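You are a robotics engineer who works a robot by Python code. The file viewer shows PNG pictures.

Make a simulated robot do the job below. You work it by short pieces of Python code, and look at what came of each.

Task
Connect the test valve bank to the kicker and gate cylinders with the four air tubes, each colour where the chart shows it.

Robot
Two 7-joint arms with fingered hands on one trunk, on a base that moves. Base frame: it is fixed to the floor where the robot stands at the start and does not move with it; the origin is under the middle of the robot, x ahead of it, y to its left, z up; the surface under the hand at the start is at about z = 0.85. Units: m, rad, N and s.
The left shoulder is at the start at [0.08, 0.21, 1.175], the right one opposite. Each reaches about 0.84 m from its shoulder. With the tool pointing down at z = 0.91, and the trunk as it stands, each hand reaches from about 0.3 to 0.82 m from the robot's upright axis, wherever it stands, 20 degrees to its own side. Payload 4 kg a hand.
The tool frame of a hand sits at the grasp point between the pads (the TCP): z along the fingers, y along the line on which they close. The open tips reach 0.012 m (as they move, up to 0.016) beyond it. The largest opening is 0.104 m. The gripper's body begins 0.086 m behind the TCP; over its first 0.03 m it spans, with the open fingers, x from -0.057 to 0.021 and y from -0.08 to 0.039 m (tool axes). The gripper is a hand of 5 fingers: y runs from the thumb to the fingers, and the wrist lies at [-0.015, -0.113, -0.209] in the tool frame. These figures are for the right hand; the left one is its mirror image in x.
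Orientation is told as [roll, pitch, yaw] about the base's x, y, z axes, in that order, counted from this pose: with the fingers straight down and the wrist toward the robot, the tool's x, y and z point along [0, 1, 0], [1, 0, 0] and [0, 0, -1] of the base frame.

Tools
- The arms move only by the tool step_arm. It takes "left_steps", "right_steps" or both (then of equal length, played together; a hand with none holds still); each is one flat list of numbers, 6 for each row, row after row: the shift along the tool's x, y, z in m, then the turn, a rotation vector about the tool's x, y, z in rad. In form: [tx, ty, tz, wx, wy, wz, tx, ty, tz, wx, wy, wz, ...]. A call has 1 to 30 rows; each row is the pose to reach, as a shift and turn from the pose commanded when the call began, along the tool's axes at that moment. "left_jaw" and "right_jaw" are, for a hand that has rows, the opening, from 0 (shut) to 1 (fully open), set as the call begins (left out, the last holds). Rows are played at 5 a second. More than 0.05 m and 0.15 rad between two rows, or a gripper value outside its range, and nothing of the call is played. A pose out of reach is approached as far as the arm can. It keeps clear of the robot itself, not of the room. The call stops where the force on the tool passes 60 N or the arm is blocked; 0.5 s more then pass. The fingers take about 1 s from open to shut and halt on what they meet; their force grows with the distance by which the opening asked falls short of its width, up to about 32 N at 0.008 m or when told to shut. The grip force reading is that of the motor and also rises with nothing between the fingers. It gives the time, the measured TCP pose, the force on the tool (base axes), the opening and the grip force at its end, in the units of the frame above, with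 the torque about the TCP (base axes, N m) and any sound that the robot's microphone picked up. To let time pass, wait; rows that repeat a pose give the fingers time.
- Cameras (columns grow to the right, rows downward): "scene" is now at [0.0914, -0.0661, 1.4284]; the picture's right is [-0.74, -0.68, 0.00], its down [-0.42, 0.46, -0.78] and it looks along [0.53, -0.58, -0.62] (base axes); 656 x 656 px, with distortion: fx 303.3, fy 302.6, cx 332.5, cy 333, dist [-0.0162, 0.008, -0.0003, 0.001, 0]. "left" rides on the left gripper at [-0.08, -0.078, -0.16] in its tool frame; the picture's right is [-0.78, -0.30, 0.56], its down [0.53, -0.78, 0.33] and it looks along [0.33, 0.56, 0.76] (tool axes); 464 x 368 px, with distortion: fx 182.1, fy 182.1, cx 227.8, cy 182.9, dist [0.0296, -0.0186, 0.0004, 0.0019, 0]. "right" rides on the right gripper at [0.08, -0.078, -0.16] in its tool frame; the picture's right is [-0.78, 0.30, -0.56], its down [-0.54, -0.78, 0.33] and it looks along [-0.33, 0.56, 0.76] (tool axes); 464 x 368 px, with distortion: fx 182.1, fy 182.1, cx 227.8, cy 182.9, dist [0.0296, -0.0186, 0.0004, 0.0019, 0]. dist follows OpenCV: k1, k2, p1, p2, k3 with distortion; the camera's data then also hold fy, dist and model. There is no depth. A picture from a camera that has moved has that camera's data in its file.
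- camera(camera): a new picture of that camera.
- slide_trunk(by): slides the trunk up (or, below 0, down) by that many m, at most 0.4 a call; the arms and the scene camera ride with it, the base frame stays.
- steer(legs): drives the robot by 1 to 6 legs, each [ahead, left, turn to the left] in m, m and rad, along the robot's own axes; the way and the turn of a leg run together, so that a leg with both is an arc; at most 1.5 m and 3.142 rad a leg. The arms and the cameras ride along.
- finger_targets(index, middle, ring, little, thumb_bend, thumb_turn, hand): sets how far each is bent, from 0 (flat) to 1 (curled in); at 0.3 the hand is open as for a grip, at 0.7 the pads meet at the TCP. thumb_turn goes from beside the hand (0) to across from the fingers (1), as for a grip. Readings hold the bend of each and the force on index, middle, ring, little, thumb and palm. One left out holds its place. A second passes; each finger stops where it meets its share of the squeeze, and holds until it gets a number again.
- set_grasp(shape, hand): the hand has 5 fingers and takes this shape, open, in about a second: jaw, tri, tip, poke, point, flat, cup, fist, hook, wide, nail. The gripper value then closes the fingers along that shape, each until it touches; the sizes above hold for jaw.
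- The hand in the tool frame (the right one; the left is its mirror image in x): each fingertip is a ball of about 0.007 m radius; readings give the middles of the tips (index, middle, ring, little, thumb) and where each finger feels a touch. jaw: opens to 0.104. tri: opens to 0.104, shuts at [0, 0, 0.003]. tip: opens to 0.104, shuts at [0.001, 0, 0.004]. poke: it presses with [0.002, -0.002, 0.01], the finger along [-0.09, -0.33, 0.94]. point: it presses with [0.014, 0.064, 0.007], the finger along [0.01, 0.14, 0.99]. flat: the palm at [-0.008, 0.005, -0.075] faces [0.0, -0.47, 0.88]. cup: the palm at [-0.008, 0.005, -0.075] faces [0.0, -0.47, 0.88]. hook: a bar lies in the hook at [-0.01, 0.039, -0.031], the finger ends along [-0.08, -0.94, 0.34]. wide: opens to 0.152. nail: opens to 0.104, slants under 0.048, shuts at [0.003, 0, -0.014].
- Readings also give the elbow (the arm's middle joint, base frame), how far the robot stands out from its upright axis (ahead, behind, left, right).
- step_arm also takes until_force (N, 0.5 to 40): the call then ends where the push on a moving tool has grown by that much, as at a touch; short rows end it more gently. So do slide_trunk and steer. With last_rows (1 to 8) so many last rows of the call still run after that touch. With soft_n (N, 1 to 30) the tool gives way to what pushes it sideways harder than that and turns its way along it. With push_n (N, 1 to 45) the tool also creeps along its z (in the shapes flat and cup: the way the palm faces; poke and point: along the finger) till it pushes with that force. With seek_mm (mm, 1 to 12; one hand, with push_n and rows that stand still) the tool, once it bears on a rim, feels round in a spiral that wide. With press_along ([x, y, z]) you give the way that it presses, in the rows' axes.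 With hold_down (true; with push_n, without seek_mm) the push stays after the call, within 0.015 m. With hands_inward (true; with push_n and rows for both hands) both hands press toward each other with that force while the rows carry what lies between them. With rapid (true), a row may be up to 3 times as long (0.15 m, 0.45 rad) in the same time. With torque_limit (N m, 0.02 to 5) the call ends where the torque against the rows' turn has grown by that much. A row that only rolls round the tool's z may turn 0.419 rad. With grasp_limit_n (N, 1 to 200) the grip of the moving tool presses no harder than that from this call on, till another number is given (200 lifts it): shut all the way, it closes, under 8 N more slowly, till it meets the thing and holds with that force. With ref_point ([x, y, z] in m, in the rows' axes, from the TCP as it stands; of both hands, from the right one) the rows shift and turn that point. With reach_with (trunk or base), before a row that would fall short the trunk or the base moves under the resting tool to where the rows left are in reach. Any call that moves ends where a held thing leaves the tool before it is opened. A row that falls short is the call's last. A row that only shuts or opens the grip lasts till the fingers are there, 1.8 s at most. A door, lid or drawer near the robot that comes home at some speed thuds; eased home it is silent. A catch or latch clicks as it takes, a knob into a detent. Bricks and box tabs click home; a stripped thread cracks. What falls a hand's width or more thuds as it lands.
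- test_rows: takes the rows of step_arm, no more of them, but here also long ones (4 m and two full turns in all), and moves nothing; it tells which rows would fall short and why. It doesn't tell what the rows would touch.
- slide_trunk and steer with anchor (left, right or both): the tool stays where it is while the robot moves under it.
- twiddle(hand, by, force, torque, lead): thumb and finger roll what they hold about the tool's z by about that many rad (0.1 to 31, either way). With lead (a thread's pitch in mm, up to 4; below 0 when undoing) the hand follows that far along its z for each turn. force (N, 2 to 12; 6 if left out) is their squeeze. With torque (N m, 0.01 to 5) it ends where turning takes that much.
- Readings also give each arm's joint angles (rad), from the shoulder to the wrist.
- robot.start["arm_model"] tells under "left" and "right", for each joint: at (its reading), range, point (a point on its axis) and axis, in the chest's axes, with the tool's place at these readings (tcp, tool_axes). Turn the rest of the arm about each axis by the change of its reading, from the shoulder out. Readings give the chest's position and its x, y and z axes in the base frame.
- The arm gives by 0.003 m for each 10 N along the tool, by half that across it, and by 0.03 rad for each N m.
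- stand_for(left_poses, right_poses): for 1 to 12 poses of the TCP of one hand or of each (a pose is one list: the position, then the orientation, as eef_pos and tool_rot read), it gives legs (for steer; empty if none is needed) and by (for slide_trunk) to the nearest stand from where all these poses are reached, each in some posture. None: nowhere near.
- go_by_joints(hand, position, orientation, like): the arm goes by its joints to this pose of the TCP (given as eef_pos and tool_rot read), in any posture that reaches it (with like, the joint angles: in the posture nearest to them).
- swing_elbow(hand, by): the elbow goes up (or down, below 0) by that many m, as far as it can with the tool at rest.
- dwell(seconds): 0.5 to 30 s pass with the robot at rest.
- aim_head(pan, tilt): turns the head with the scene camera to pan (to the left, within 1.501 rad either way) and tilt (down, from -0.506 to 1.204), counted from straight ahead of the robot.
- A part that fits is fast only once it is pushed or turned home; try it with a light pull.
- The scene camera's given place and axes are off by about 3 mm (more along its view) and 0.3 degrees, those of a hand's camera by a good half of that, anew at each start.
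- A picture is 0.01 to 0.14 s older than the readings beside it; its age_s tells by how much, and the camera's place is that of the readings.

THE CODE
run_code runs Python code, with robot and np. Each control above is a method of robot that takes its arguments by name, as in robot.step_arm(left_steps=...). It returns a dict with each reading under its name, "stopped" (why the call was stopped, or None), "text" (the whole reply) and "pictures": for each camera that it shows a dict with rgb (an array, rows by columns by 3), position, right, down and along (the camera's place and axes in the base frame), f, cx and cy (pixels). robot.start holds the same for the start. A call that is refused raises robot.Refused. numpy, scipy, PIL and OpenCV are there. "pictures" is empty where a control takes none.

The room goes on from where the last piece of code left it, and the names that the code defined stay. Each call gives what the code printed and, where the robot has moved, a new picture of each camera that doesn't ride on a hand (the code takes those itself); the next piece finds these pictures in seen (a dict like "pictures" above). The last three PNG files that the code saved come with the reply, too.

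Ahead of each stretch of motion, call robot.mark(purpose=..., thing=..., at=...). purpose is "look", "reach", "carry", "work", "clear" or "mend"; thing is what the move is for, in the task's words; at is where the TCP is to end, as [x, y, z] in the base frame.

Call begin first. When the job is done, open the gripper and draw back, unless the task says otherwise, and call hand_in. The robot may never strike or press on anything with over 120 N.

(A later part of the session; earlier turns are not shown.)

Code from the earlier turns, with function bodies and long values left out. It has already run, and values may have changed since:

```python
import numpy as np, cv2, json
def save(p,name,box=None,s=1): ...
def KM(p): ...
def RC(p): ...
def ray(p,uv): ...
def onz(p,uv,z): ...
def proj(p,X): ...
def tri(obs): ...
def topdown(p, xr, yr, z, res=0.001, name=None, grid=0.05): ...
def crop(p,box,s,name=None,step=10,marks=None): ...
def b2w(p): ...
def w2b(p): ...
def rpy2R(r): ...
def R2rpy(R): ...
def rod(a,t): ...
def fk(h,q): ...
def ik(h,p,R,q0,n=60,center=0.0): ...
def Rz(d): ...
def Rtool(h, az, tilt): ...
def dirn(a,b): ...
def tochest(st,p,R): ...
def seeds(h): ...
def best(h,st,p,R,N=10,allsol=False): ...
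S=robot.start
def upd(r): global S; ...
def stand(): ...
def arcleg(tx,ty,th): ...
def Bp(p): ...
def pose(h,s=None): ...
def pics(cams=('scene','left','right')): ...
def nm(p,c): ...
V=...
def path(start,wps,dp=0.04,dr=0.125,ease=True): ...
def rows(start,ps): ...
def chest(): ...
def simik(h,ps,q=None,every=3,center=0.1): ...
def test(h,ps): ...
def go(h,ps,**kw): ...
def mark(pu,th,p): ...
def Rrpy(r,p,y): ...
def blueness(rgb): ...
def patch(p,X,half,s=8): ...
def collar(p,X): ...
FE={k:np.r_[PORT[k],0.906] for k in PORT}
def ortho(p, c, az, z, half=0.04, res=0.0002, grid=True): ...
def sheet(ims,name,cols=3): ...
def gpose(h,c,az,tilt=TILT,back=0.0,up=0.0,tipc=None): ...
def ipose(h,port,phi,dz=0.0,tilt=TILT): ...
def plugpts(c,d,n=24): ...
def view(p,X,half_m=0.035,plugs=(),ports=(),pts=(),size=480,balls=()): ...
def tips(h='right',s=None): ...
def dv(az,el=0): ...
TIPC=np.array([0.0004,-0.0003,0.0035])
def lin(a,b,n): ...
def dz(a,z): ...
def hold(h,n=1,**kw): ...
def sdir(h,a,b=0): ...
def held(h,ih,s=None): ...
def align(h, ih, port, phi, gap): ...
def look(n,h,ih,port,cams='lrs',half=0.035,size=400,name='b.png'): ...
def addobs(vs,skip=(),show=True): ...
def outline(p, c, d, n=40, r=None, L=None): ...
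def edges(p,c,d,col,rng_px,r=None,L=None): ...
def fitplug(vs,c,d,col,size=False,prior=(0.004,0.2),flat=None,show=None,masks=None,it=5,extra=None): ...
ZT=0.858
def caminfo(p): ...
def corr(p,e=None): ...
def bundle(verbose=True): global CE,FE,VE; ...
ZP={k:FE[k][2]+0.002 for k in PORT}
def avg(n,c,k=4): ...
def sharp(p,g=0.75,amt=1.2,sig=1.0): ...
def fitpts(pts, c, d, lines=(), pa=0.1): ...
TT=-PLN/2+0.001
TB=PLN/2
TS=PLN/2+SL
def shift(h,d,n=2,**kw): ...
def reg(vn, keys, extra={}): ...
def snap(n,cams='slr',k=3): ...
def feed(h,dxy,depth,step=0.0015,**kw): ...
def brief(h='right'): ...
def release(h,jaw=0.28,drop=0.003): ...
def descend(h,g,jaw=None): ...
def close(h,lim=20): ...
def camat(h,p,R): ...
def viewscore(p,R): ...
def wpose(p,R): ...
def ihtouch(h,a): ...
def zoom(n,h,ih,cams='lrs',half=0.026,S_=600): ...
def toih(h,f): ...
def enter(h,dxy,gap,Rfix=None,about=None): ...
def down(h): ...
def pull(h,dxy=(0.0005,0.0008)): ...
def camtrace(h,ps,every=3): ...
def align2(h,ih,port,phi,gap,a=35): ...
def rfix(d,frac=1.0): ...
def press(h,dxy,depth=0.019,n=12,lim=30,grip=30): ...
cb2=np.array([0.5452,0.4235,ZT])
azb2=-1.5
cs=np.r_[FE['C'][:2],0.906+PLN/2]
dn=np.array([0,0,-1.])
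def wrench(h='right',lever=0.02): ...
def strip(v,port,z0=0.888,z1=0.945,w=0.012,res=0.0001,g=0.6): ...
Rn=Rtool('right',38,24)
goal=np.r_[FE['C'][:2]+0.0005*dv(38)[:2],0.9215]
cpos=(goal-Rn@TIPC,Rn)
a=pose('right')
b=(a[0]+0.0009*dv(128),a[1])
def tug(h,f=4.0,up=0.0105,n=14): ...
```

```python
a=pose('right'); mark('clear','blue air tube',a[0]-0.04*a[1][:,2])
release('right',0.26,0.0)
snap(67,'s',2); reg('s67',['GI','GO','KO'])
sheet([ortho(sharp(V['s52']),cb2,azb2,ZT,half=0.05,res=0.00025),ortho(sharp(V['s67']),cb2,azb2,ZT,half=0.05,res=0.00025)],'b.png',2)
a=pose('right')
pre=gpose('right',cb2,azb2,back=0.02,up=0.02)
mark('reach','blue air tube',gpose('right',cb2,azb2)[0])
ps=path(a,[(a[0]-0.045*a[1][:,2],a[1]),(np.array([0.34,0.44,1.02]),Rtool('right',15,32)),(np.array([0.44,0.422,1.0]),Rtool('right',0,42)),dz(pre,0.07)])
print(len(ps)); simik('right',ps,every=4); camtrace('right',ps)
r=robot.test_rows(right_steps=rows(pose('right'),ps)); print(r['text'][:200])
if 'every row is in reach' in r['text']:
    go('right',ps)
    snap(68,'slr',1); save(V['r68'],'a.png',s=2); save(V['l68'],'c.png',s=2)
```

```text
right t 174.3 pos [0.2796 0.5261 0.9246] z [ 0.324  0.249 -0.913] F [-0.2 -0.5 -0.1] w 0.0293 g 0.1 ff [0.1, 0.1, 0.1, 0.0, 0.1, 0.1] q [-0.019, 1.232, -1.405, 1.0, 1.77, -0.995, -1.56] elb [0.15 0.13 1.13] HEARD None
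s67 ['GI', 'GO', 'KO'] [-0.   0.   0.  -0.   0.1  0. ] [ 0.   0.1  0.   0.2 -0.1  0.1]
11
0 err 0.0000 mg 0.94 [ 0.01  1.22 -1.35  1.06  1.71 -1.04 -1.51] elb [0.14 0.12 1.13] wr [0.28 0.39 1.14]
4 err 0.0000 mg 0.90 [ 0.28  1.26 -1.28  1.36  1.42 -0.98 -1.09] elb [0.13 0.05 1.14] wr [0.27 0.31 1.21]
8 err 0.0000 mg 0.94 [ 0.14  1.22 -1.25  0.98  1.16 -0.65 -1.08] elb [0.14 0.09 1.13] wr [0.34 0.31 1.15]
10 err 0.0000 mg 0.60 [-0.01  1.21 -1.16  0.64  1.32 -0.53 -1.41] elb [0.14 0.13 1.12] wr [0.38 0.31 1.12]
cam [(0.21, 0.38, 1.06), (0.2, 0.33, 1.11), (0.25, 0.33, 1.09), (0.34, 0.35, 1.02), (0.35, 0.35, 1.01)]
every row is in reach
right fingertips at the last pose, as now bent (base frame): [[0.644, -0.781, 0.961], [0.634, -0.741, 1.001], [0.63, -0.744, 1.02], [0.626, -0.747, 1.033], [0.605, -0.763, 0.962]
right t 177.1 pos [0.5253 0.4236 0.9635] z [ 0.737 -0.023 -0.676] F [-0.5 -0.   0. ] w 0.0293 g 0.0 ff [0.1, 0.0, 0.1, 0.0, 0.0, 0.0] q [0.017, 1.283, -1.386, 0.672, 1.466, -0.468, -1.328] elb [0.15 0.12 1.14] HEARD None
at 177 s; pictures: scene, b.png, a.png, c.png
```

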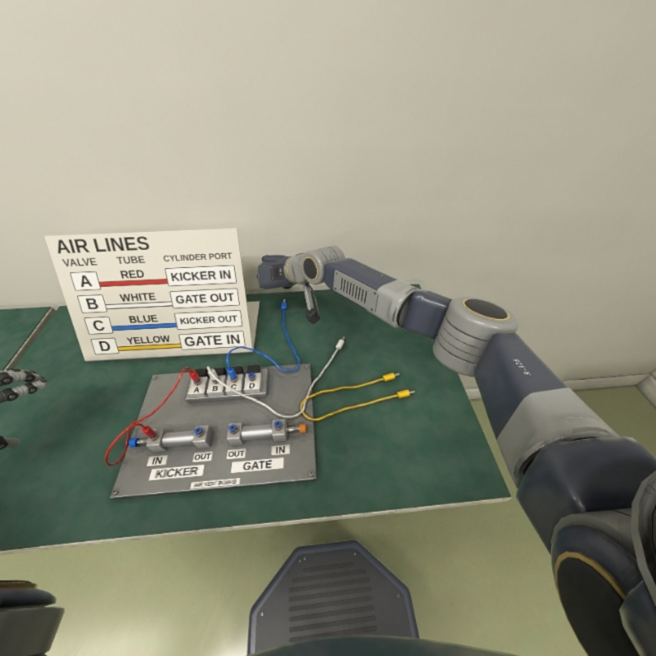

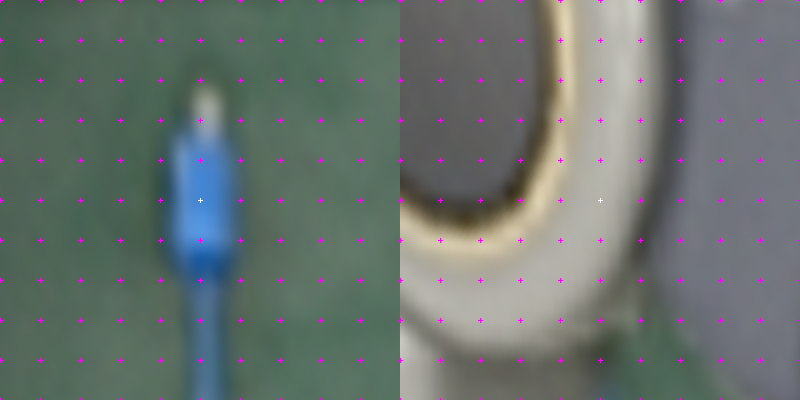

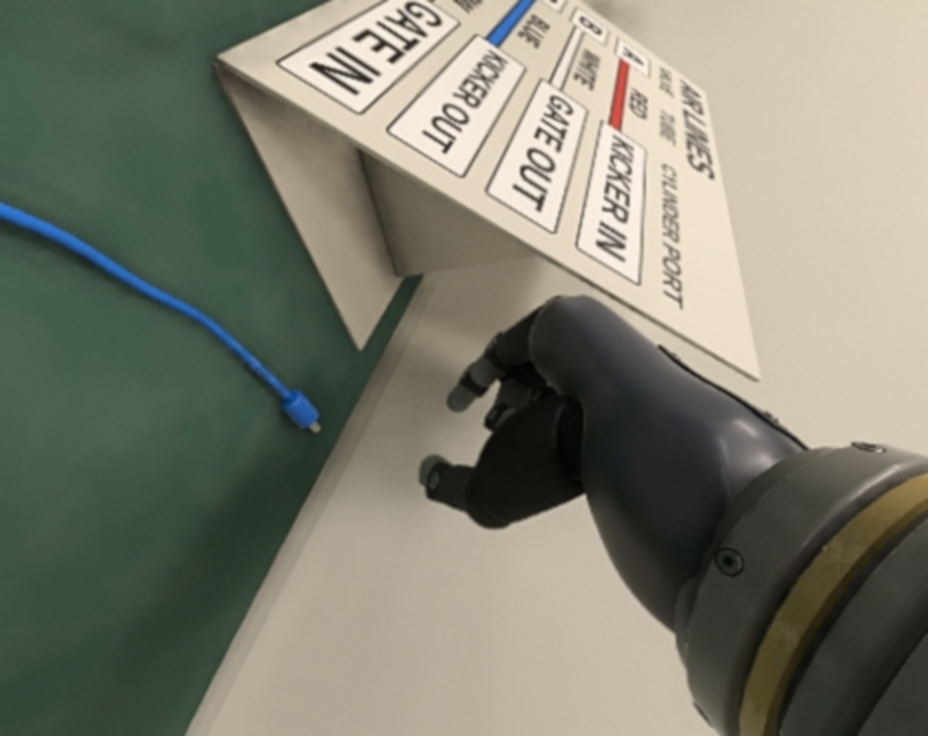

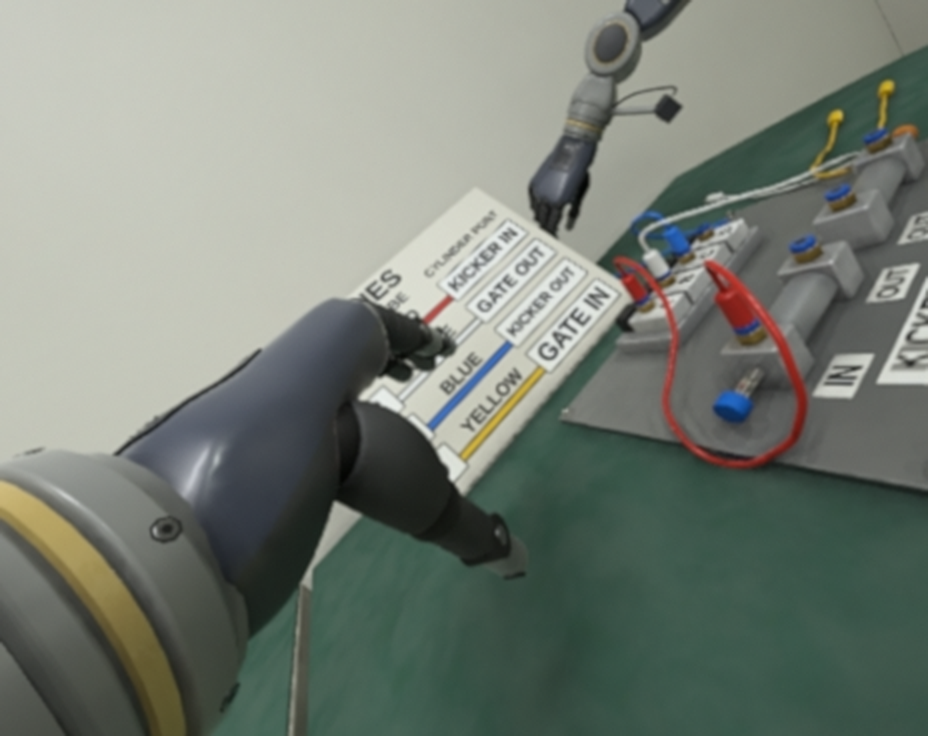

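```python
reg('s68',['GI','GO','KO','D'])
r=upd(robot.slide_trunk(by=-0.07,anchor='left')); brief(); brief('left'); print(stand())
snap(69,'slr',1)
sheet([ortho(sharp(V[v]),cb2,azb2,ZT,half=0.05,res=0.00025) for v in ('s68','r68')]+[view(sharp(V['r69']),cb2+[0,0,0.01],0.05,size=400,balls=tips(),plugs=[(cb2,dv(azb2))])],'b.png',3)
```

```text
s68 ['GI', 'GO', 'KO', 'D'] [ 0.   0.1 -0.  -0.1  0.  -0.   0.   0. ] [ 0.   0.   0.   0.1 -0.2 -0.1]
right t 178.9 pos [0.5261 0.4244 0.8933] z [ 0.742 -0.023 -0.67 ] F [ 0.2 -0.6 -0.9] w 0.0293 g 0.1 ff [0.0, 0.0, 0.0, 0.0, 0.0, 0.0] q [0.021, 1.285, -1.4, 0.677, 1.464, -0.459, -1.321] elb [0.15 0.12 1.08] HEARD None
left t 178.9 pos [0.18   0.8513 0.9899] z [ 0.519 -0.35  -0.78 ] F [-0.2  0.5 -0.4] w 0.1036 g 0.0 ff [0.0, 0.1, 0.0, 0.1, 0.0, 0.0] q [1.548, 0.829, -0.543, 1.262, 1.791, -1.714, -1.232] elb [-0.15  0.77  0.95] HEARD None
(np.float64(-0.2178409545412062), np.float64(0.3491252476183527), np.float64(0.5137932567932314), 1.1644)
at 179 s; pictures: scene, b.png
```

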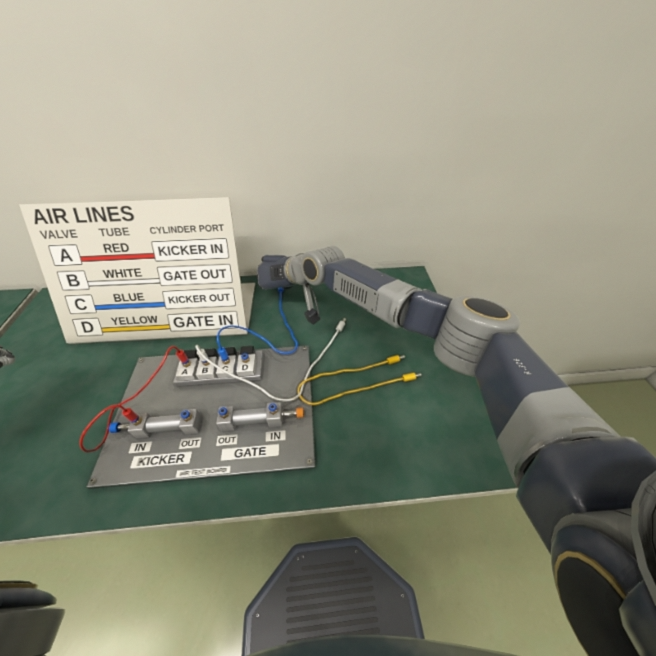

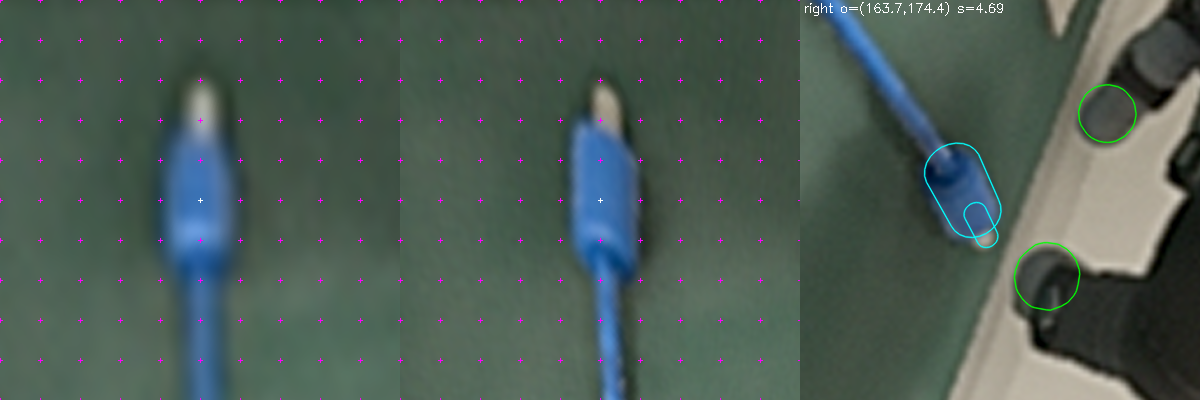

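```python
cb2=np.array([0.5458,0.423,ZT]); azb2=0
descend('right',gpose('right',cb2,azb2))
snap(70,'r',0)
if abs(np.mean(tips('right'),0)[2]-0.858)<0.002:
    close('right')
snap(71,'r',1)
sheet([view(sharp(V[v]),cb2,0.04,size=500) for v in ('r70','r71')],'b.png',2)
```

```text
STOPPED: stopped in row 11 (right hand): the force on the tool changed by as much as was asked; the commanded pose now lies on the row's line, as far along as the tool got
right t 182.3 pos [0.5434 0.4223 0.8606] z [ 0.745 -0.001 -0.667] F [ 0.7 -0.3  0.5] w 0.0244 g 9.4 ff [2.9, 0.0, 0.0, 0.0, 3.0, 0.0] q [-0.093, 1.222, -1.208, 0.428, 1.663, -0.468, -1.745] elb [0.14 0.15 1.05] HEARD None
[[0.5441 0.4345 0.8585]
 [0.5439 0.4097 0.8593]] [[0.0019, 0.0067, 0.0013], None, None, None, [0.0015, -0.0076, 0.0025]]
right t 183.6 pos [0.5432 0.4223 0.861 ] z [ 0.745 -0.001 -0.667] F [-0.6 -0.3  1.6] w 0.0165 g 10.3 ff [7.7, 0.0, 0.0, 0.0, 7.7, 0.2] q [-0.093, 1.222, -1.208, 0.428, 1.663, -0.469, -1.744] elb [0.14 0.15 1.05] HEARD None
[[0.0004, 0.0062, 0.0032], None, None, None, [0.0006, -0.0058, 0.0029]] [0.0008, 0.0121, 0.0034] [0.0001, -0.0122, 0.0014]
at 184 s; pictures: scene, b.png
```

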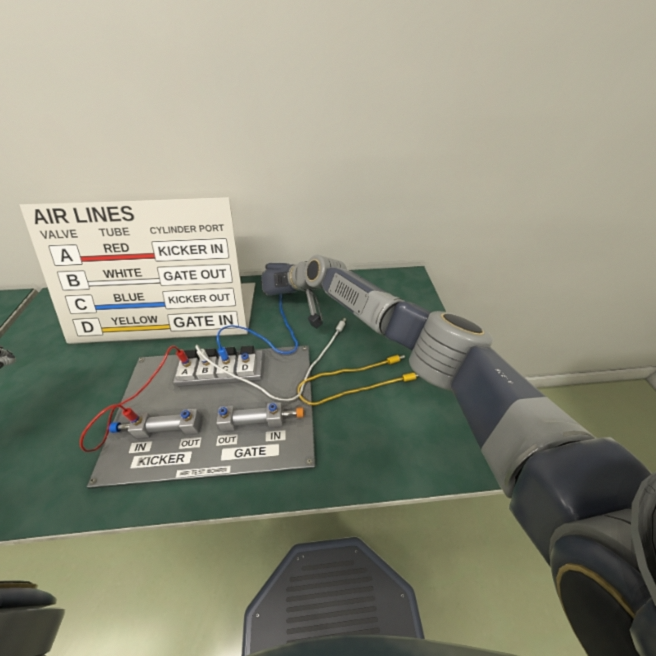

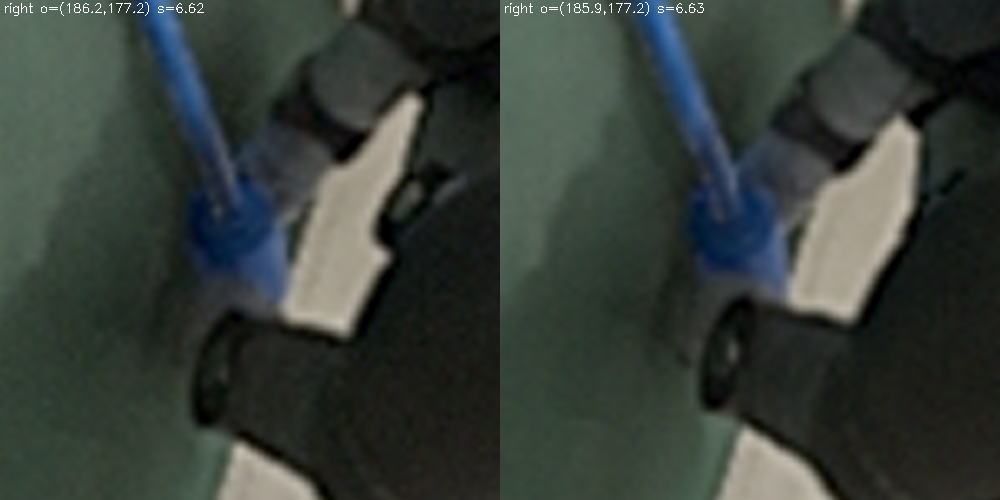

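```python
upd(robot.dwell(seconds=0.5)); brief(); print(S['right_bend'],S['right_fingertips'],S.get('right_touch'),S['right_shape'])
snap(72,'r',2); save(sharp(V['r72'],g=0.6),'a.png',s=2)
```

```text
right t 184.1 pos [0.5432 0.4223 0.8609] z [ 0.745 -0.001 -0.667] F [-1.5  0.4  1.6] w 0.0176 g 9.0 ff [6.9, 0.1, 0.1, 0.0, 6.5, 0.0] q [-0.093, 1.222, -1.208, 0.428, 1.663, -0.469, -1.744] elb [0.14 0.15 1.05] HEARD None
[0.68, 1.0, 1.0, 1.0, 0.64, 1.0] [[0.0008, 0.0121, 0.0034], [-0.0087, -0.0016, -0.0595], [-0.0251, -0.0047, -0.0651], [-0.0378, -0.0061, -0.0705], [0.0001, -0.0122, 0.0014]] [[0.0009, 0.0072, 0.0024], None, None, None, [0.0013, -0.0074, 0.0022]] tip
at 184 s; pictures: scene, a.png
```

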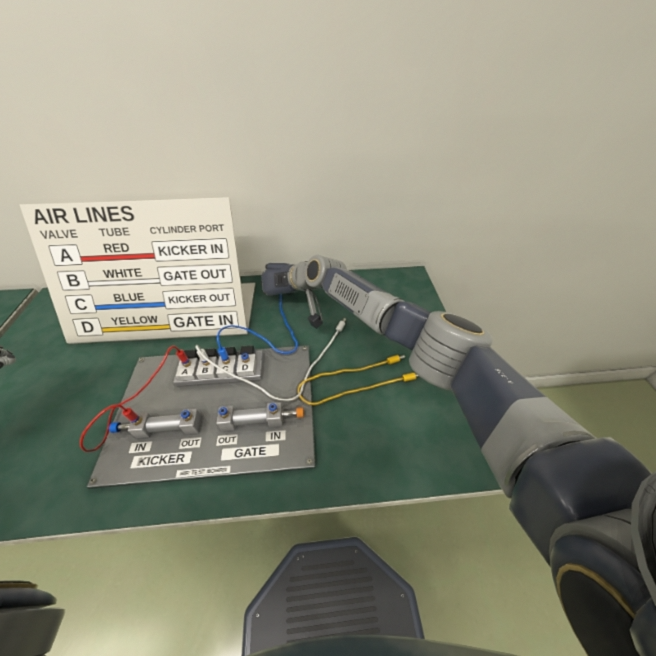

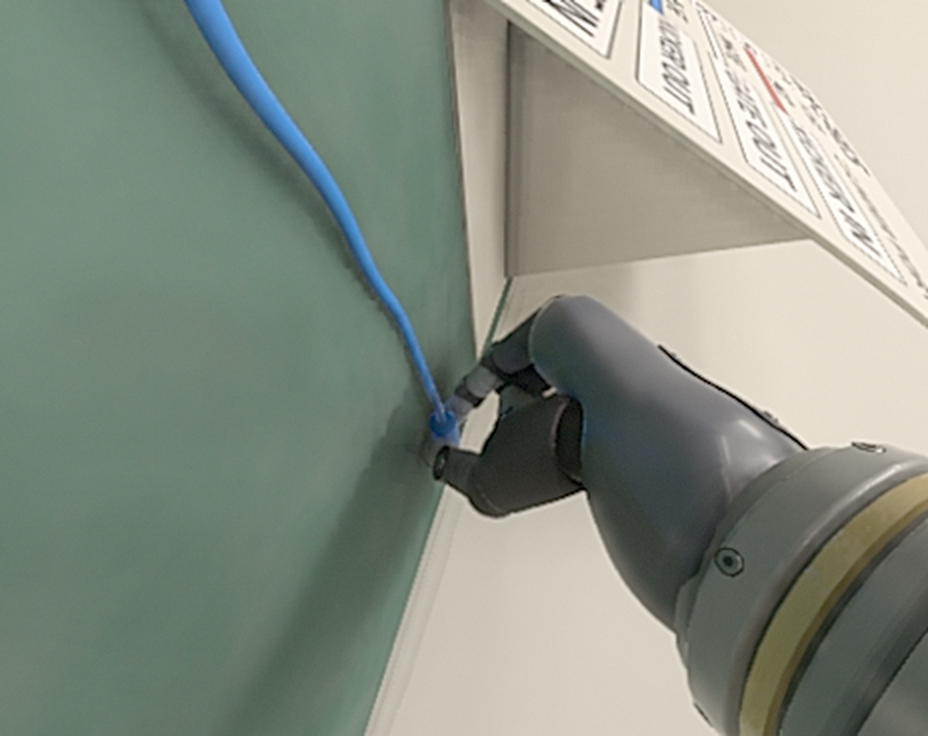

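```python
IH=ihtouch('right',48); a=pose('right')
hv=align('right',IH,'KO',112,0.009)
mark('carry','blue air tube',hv[0])
ps1=path(a,[(a[0]+[-0.01,0,0.03],a[1]),(np.array([0.41,0.41,1.02]),Rtool('right',-12,25)),(np.array([0.29,0.51,1.17]),Rtool('right',-48,-18)),(np.array([0.21,0.69,1.19]),Rtool('right',-66,-42)),(np.array([0.175,0.64,1.05]),hv[1]),dz(hv,0.025),hv],dp=0.045,dr=0.135)
print(len(ps1)); simik('right',ps1,every=4)
r=robot.test_rows(right_steps=rows(pose('right'),ps1[:30])); print(r['text'][:300])
if len(ps1)<=30 and 'every row is in reach' in r['text']:
    go('right',ps1,grasp_limit_n=20); print(S.get('right_touch'))
    IH=ihtouch('right',48)
    snap(73); reg('l73',['KO','GO','GI']); reg('s73',['GI','GO']); reg('r73',['GO'])
    look(73,'right',IH,'KO'); save(V['l73'],'a.png',s=2); save(V['r73'],'c.png',s=2)
```

```text
25
0 err 0.0000 mg 0.49 [-0.04  1.24 -1.22  0.53  1.55 -0.49 -1.61] elb [0.14 0.14 1.06] wr [0.39 0.31 1.03]
4 err 0.0000 mg 0.72 [ 0.18  1.44 -1.22  1.12  1.25 -1.03 -0.65] elb [0.15 0.08 1.12] wr [0.32 0.31 1.2 ]
8 err 0.0000 mg 0.55 [ 0.11  1.62 -1.06  1.14  1.37 -1.34 -0.09] elb [0.16 0.1  1.17] wr [0.29 0.33 1.31]
12 err 0.0000 mg 0.45 [-0.05  1.71 -0.98  1.06  1.41 -1.44  0.49] elb [0.16 0.15 1.2 ] wr [0.26 0.38 1.36]
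16 err 0.0000 mg 0.49 [-0.39  1.68 -0.97  0.98  1.16 -1.25  1.04] elb [0.15 0.25 1.19] wr [0.19 0.5  1.35]
20 err 0.0000 mg 0.83 [-0.23  1.34 -1.1   1.46  0.86 -1.14  1.44] elb [0.15 0.19 1.09] wr [0.13 0.47 1.21]
24 err 0.0000 mg 0.85 [ 0.06  0.97 -1.32  1.72  0.62 -0.99  1.42] elb [0.11 0.11 0.99] wr [0.11 0.4  1.09]
every row is in reach
right fingertips at the last pose, as now bent (base frame): [[0.913, -0.504, 0.943], [0.865, -0.489, 0.983], [0.849, -0.486, 0.976], [0.836, -0.485, 0.971], [0.912, -0.48, 0.943]]
right t 189.6 pos [0.1617 0.5806 0.9451] z [-0.26   0.621 -0.739] F [-0.   0.5 -0.2] w 0.0118 g 9.3 ff [6.4, 0.0, 0.0, 0.0, 6.2, 0.0] q [0.084, 1.422, -1.702, 1.714, 0.726, -0.716, 1.868] elb [0.16 0.1  1.12] HEARD None
[[0.0023, 0.0074, 0.0036], None, None, None, [0.0017, -0.0057, 0.0031]]
l73 ['KO', 'GO', 'GI'] [-0.1 -0.1  0.1  0.2 -0.  -0. ] [ 0.   0.3  0.3  0.6  0.  -1.6]
s73 ['GI', 'GO'] [ 0.  0. -0. -0.] [-0.   0.  -0.   0.1  0.  -0. ]
r73 ['GO'] [-0. -0.] [-0.8 -0.3  0.3 -0.5  1.  -0.3]
at 190 s; pictures: scene, b.png, a.png, c.png
```

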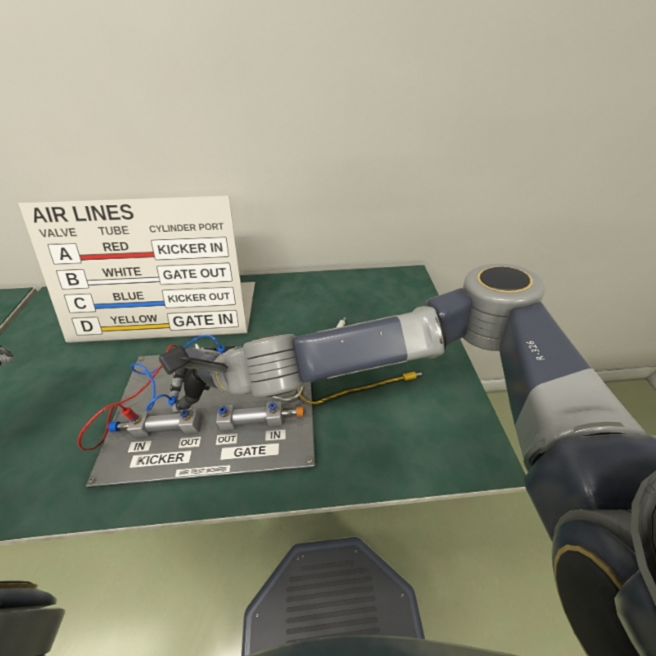

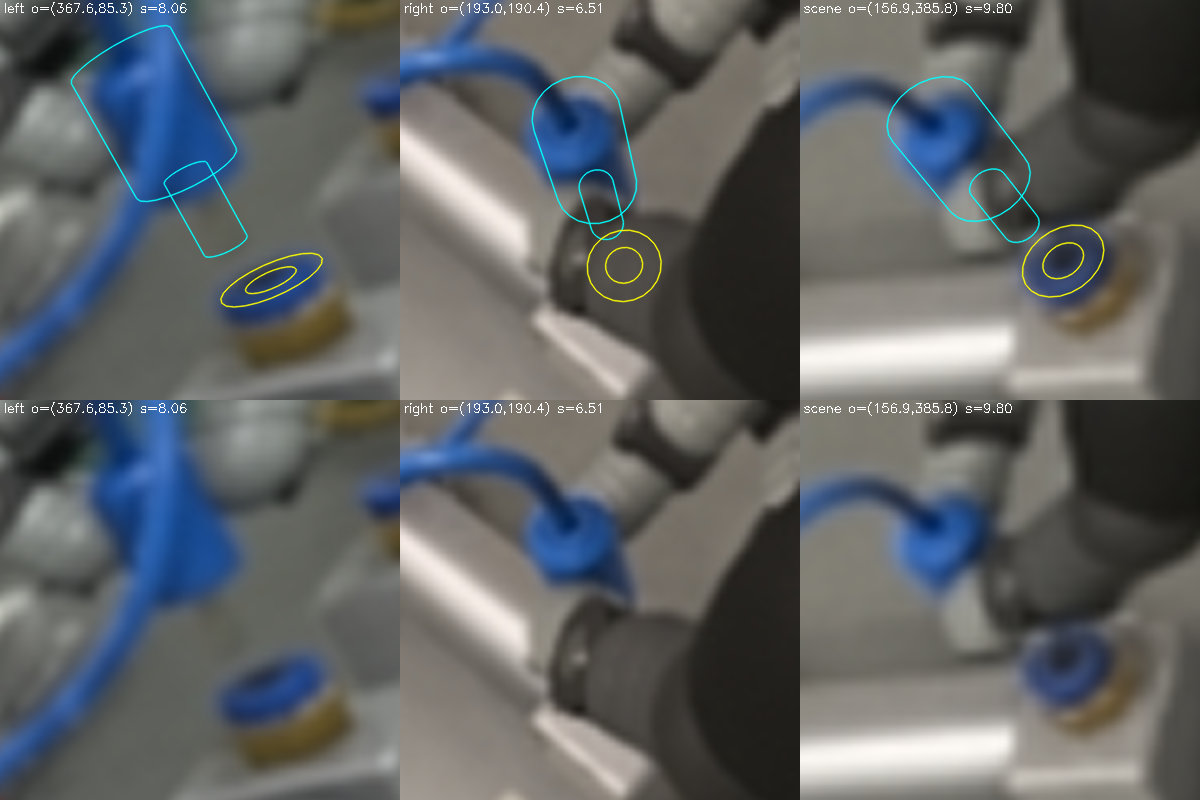

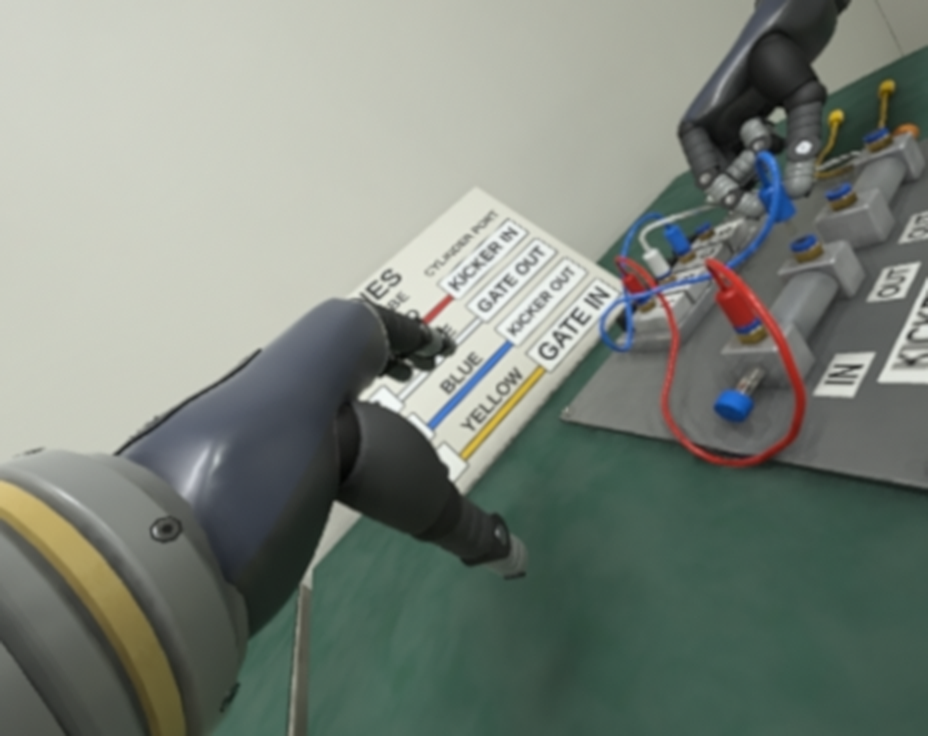

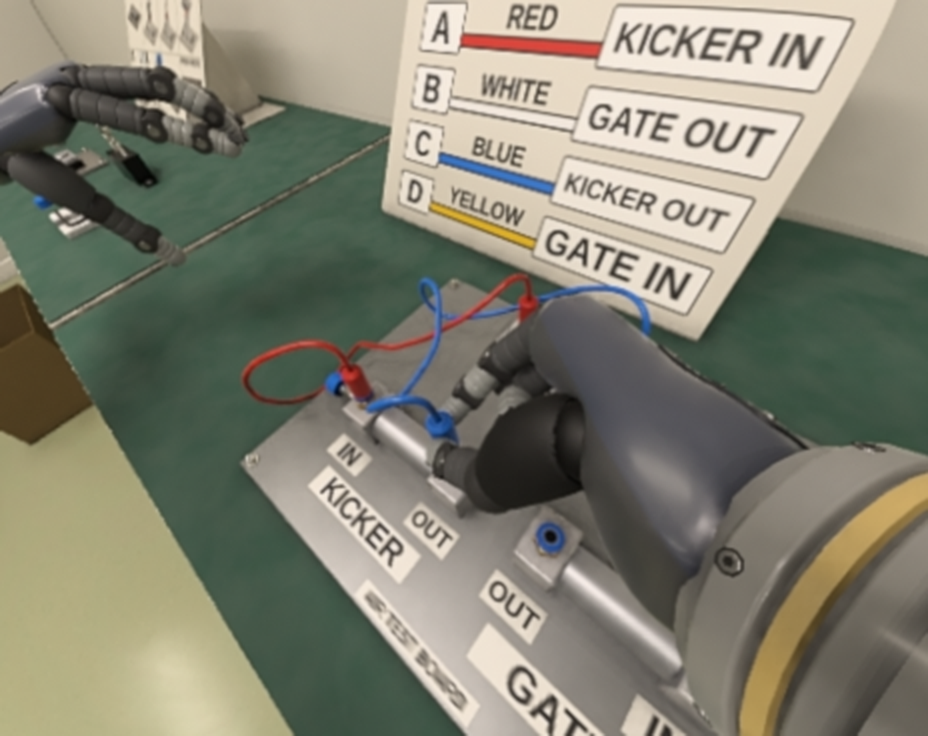

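```python
reg('s73',['GI','GO','KO'])
zoom(73,'right',IH,'lrs',half=0.03,S_=700)
for c in 'lrs': print(c,'hole',proj(corr(V[c+'73']),np.r_[FE['KO'][:2],0.9058])[0].round(1))
```

```text
s73 ['GI', 'GO', 'KO'] [-0.   0.2 -0.1  0.1  0.1 -0.4] [-0.   0.   0.1 -0.  -0.2 -0.4]
l pred top [382.7  92.8] bottom [390.5 106.8] tip [395.5 115.7]
r pred top [220.1 208.5] bottom [223.1 218.9] tip [224.7 224.8]
s pred top [170.4 397.8] bottom [175.9 404.8] tip [179.3 409.1]
l hole [400.9 119.7]
r hole [227.3 230.9]
s hole [183.5 412.4]
at 190 s; pictures: a.png, b.png, c.png
```

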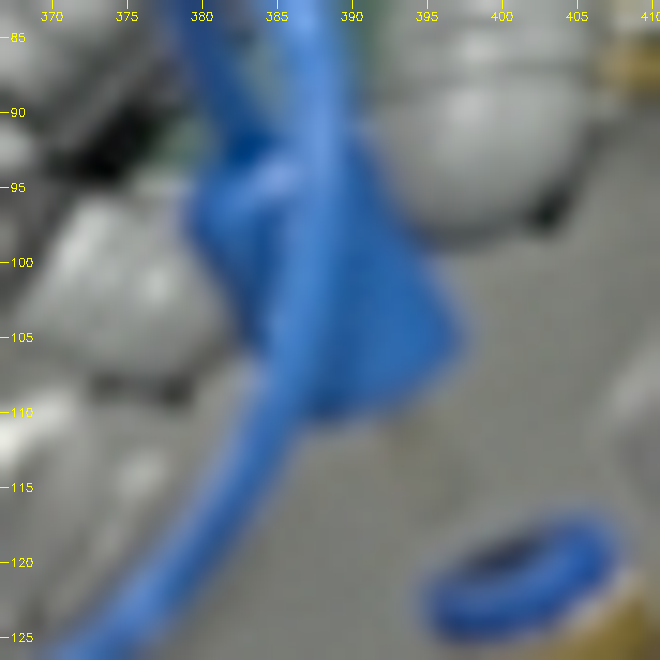

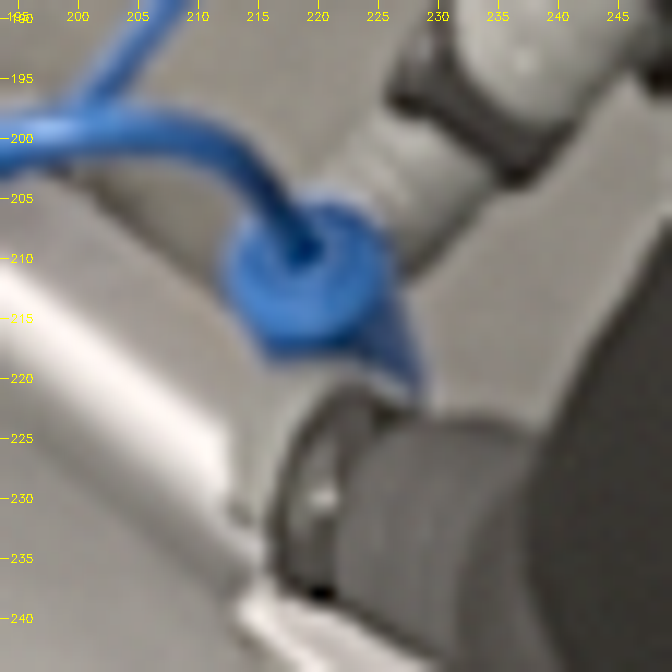

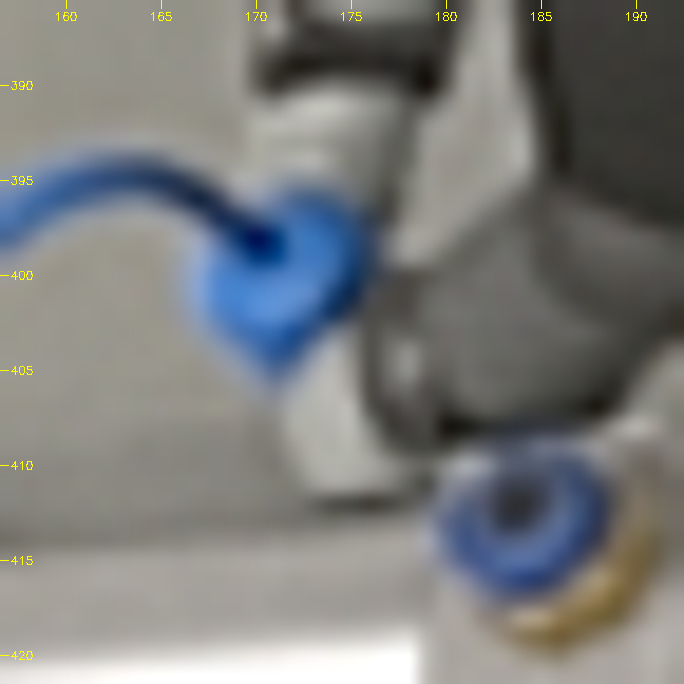

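```python
hp=held('right',IH)
f=fitpts([('r73',TT,(218.8,211.2)),('l73',TT,(384.3,94.3)),('s73',TT,(171.4,399.6)),('l73',TB,(391.6,107.4))],*hp,lines=[('r73',(222.2,219.5)),('l73',(395.5,114))])
tip=f[0]+f[1]*TS
print(hp,f,tip,tip[:2]-FE['KO'][:2],tip[2]-ZP['KO'])
IH2=toih('right',f)
look(73,'right',IH2,'KO')
```

```text
res [ 0.5 -0.5  0.5 -0.4 -0.8 -0.1  0.6  0.5  0.3 -0.1]
(array([0.1610309 , 0.58435712, 0.94396843]), array([-0.00505419,  0.00435849, -0.99997773])) (array([0.15974384, 0.58443507, 0.9414285 ]), array([ 0.02152668, -0.01196264, -0.9996967 ])) [0.16034121 0.5841031  0.91368692] [0.00086783 0.00323223] 0.008364156130677869
at 190 s; pictures: b.png
```

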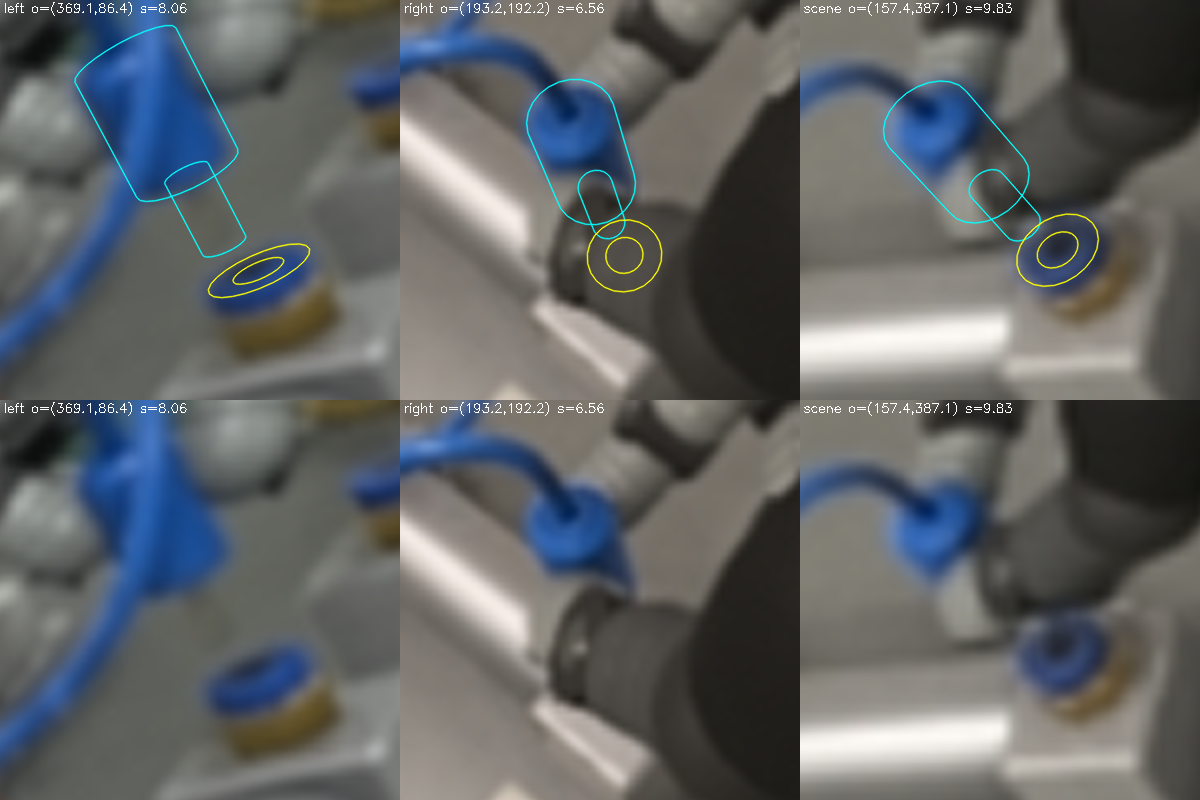

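```python
mark('work','blue tube plug into KICKER OUT',pose('right')[0]+[-0.001,-0.003,-0.024])
ih_=enter('right',FE['KO'][:2]-tip[:2],0.0084,Rfix=rfix(f[1],0.6),about=tip)
wrench()
```

```text
STOPPED: stopped in row 7 (right hand): the force on the tool changed by as much as was asked; the commanded pose now lies on the row's line, as far along as the tool got
right t 191.6 pos [0.1602 0.5755 0.9357] z [-0.265  0.628 -0.732] F [ 0.4  0.8 -0.2] w 0.011 g 14.0 ff [11.8, 0.0, 0.0, 0.0, 11.3, 0.0] q [0.103, 1.389, -1.709, 1.723, 0.7, -0.71, 1.873] elb [0.16 0.09 1.11] HEARD None
sunk 0.0094 in hole 0.001 [[0.0011, 0.0067, 0.0033], None, None, None, [0.0009, -0.0062, 0.0034]]
F [ 0.4  0.8 -0.2] T [0.   0.   0.03] M grip [-0.001  0.001  0.032] M hole [-0.017  0.009  0.032]
at 192 s; pictures: scene
```

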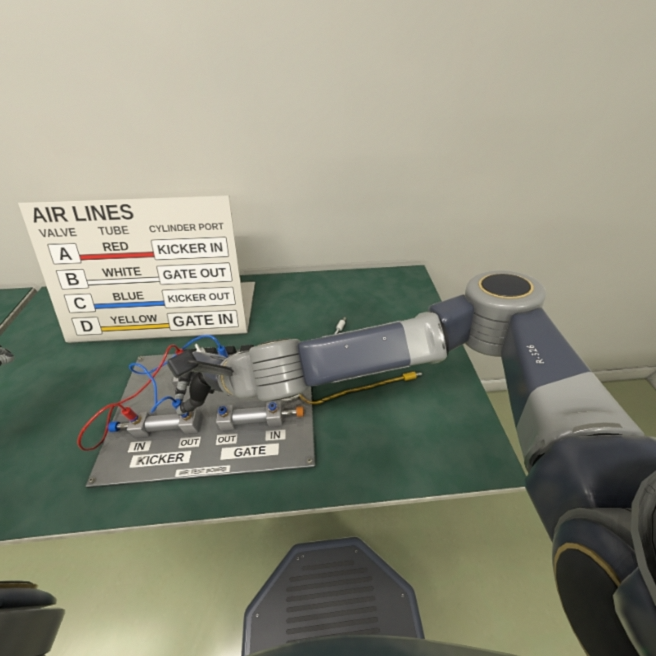

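```python
snap(74)
reg('l74',['KO','GO','KI']); reg('s74',['KO','GO','GI'])
look(74,'right',IH2,'KO')
hp=held('right',IH2); print(hp, hp[0]+hp[1]*TS-FE['KO'])
```

```text
l74 ['KO', 'GO', 'KI'] [ 0.   0.1  0.2  0.2 -0.2 -0.6] [ -0.8  -2.    1.6  -2.2   0.1 -10.8]
s74 ['KO', 'GO', 'GI'] [-0.1 -1.6  0.1  0.1  0.   0.3] [ 0.  -0.1 -0.  -0.3 -0.1 -0.7]
(array([0.15820686, 0.57936827, 0.93207897]), array([ 0.00896498, -0.00531293, -0.9999457 ])) [-0.00101774 -0.00165004  0.00100772]
at 192 s; pictures: b.png
```

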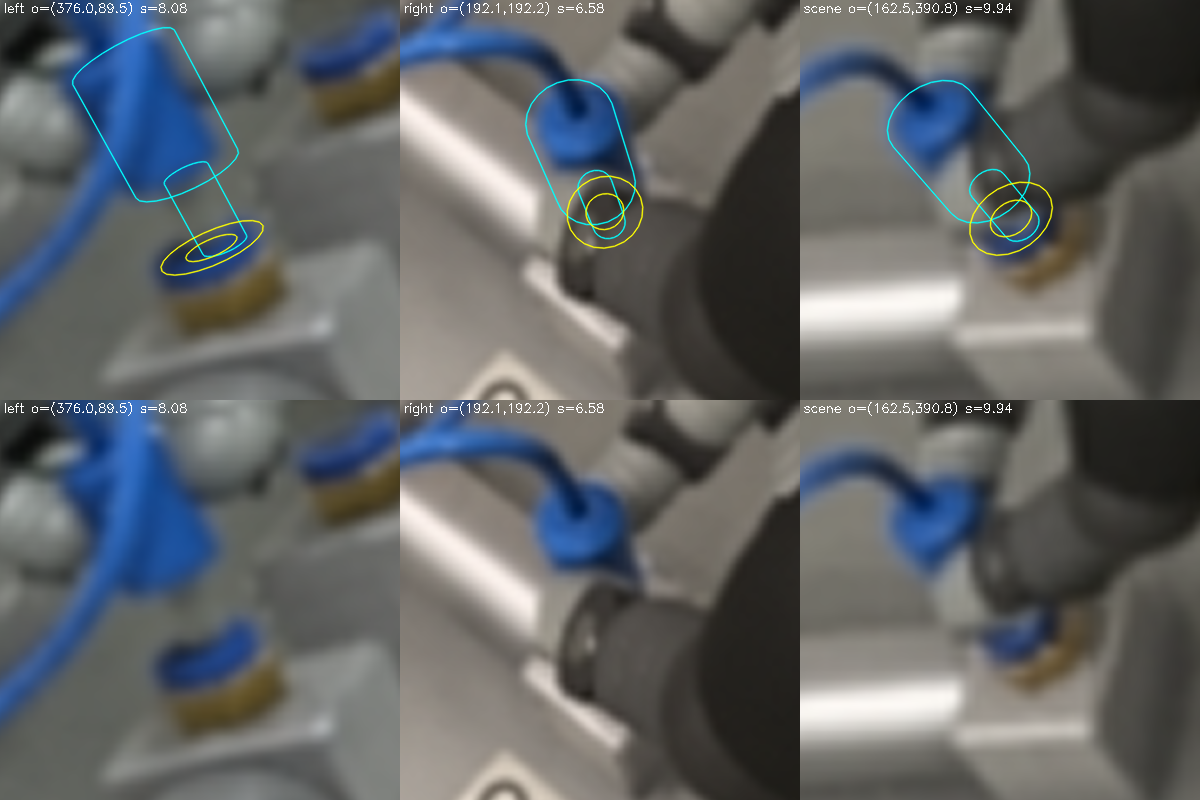

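```python
zoom(74,'right',IH2,'lrs',half=0.022)
for c in 'lrs': print(c,proj(corr(V[c+'74']),np.r_[FE['KO'][:2],ZP['KO']])[0].round(1))
```

```text
l pred top [391.4  97.1] bottom [398.9 110.9] tip [403.7 119.7]
r pred top [218.  210.6] bottom [221.6 220.4] tip [223.7 226. ]
s pred top [175.9 402.9] bottom [181.3 409.4] tip [184.7 413.4]
l [402.1 120.1]
r [223.1 224.3]
s [183.7 412.7]
at 192 s; pictures: a.png, b.png, c.png
```

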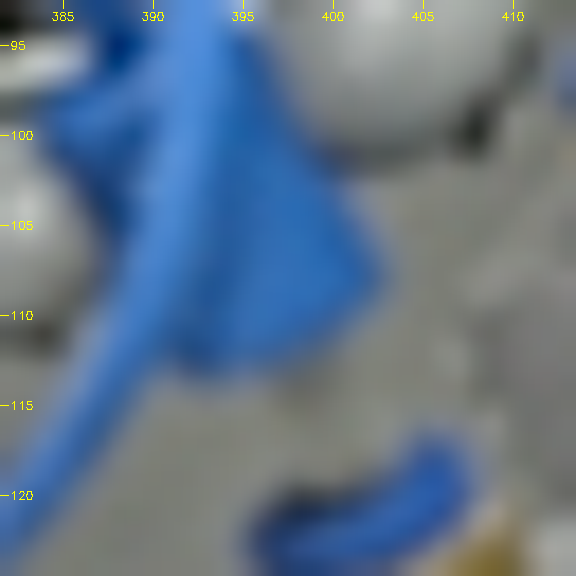

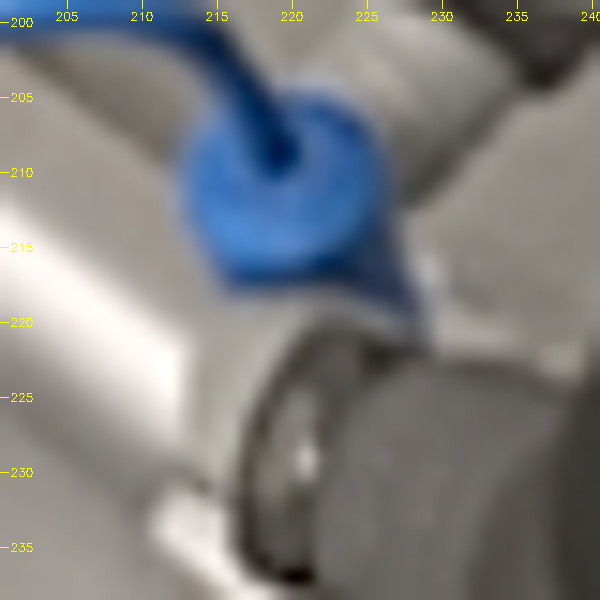

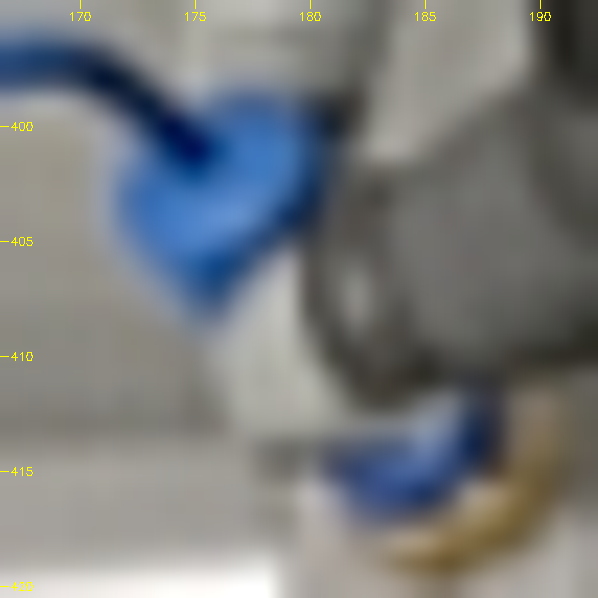

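```python
hp=held('right',IH2)
f=fitpts([('s74',TT,(175.9,402.4)),('l74',TB,(396.6,109.6)),('l74',TT,(389.7,96.3))],*hp,lines=[('l74',(400.8,117.0))],pa=0.04)
tip=f[0]+f[1]*TS; print(f,tip[:2]-FE['KO'][:2],tip[2]-ZP['KO'])
f=fitpts([('s74',TT,(175.9,402.4)),('l74',TB,(396.6,109.6)),('l74',TT,(389.7,96.3)),('r74',TT,(219.1,210.7))],*hp,lines=[('l74',(400.8,117.0)),('r74',(222.5,219.5))],pa=0.04)
tip=f[0]+f[1]*TS; print(f,tip[:2]-FE['KO'][:2],tip[2]-ZP['KO'])
```

```text
res [-0.2 -0.7  0.4  0.3  0.2 -0.2 -0.1]
(array([0.1596092 , 0.57885751, 0.93418284]), array([ 0.03569707, -0.02602086, -0.99902384])) [ 0.00112641 -0.00273544] 0.0011371673179525477
res [ 0.3 -0.5  0.7  0.5  0.7 -0.3 -0.2 -1.  -0.1  0.3]
(array([0.15934404, 0.57857397, 0.93380195]), array([ 0.03520898,  0.0089031 , -0.99934031])) [ 0.00084771 -0.00204984] 0.0007475012933526592
at 192 s; pictures: none, as the robot has not moved
```

```python
a=pose('right'); b=(a[0]+[-0.0008,0.0019,0.0],a[1])
r=go('right',lin(a,b,2)+lin(b,dz(b,-0.014),10),until_force=5,grasp_limit_n=24)
print('sunk',a[0][2]-pose('right')[0][2],S.get('right_touch')); wrench()
```

```text
STOPPED: stopped in row 9 (right hand): the force on the tool changed by as much as was asked; the commanded pose now lies on the row's line, as far along as the tool got
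right t 193.9 pos [0.1584 0.5767 0.931 ] z [-0.265  0.628 -0.732] F [ 1.6  0.5 -0.6] w 0.0095 g 23.8 ff [22.8, 0.0, 0.1, 0.0, 21.0, 0.0] q [0.096, 1.368, -1.709, 1.717, 0.681, -0.712, 1.874] elb [0.15 0.1  1.1 ] HEARD None
sunk 0.0046999999999999265 [[0.0018, 0.0072, 0.0039], None, None, None, [0.0013, -0.0063, 0.0026]]
F [ 1.6  0.5 -0.6] T [ 0.029 -0.042 -0.06 ] M grip [ 0.03  -0.039 -0.054] M hole [ 0.02  -0.007 -0.054]
at 194 s; pictures: scene
```

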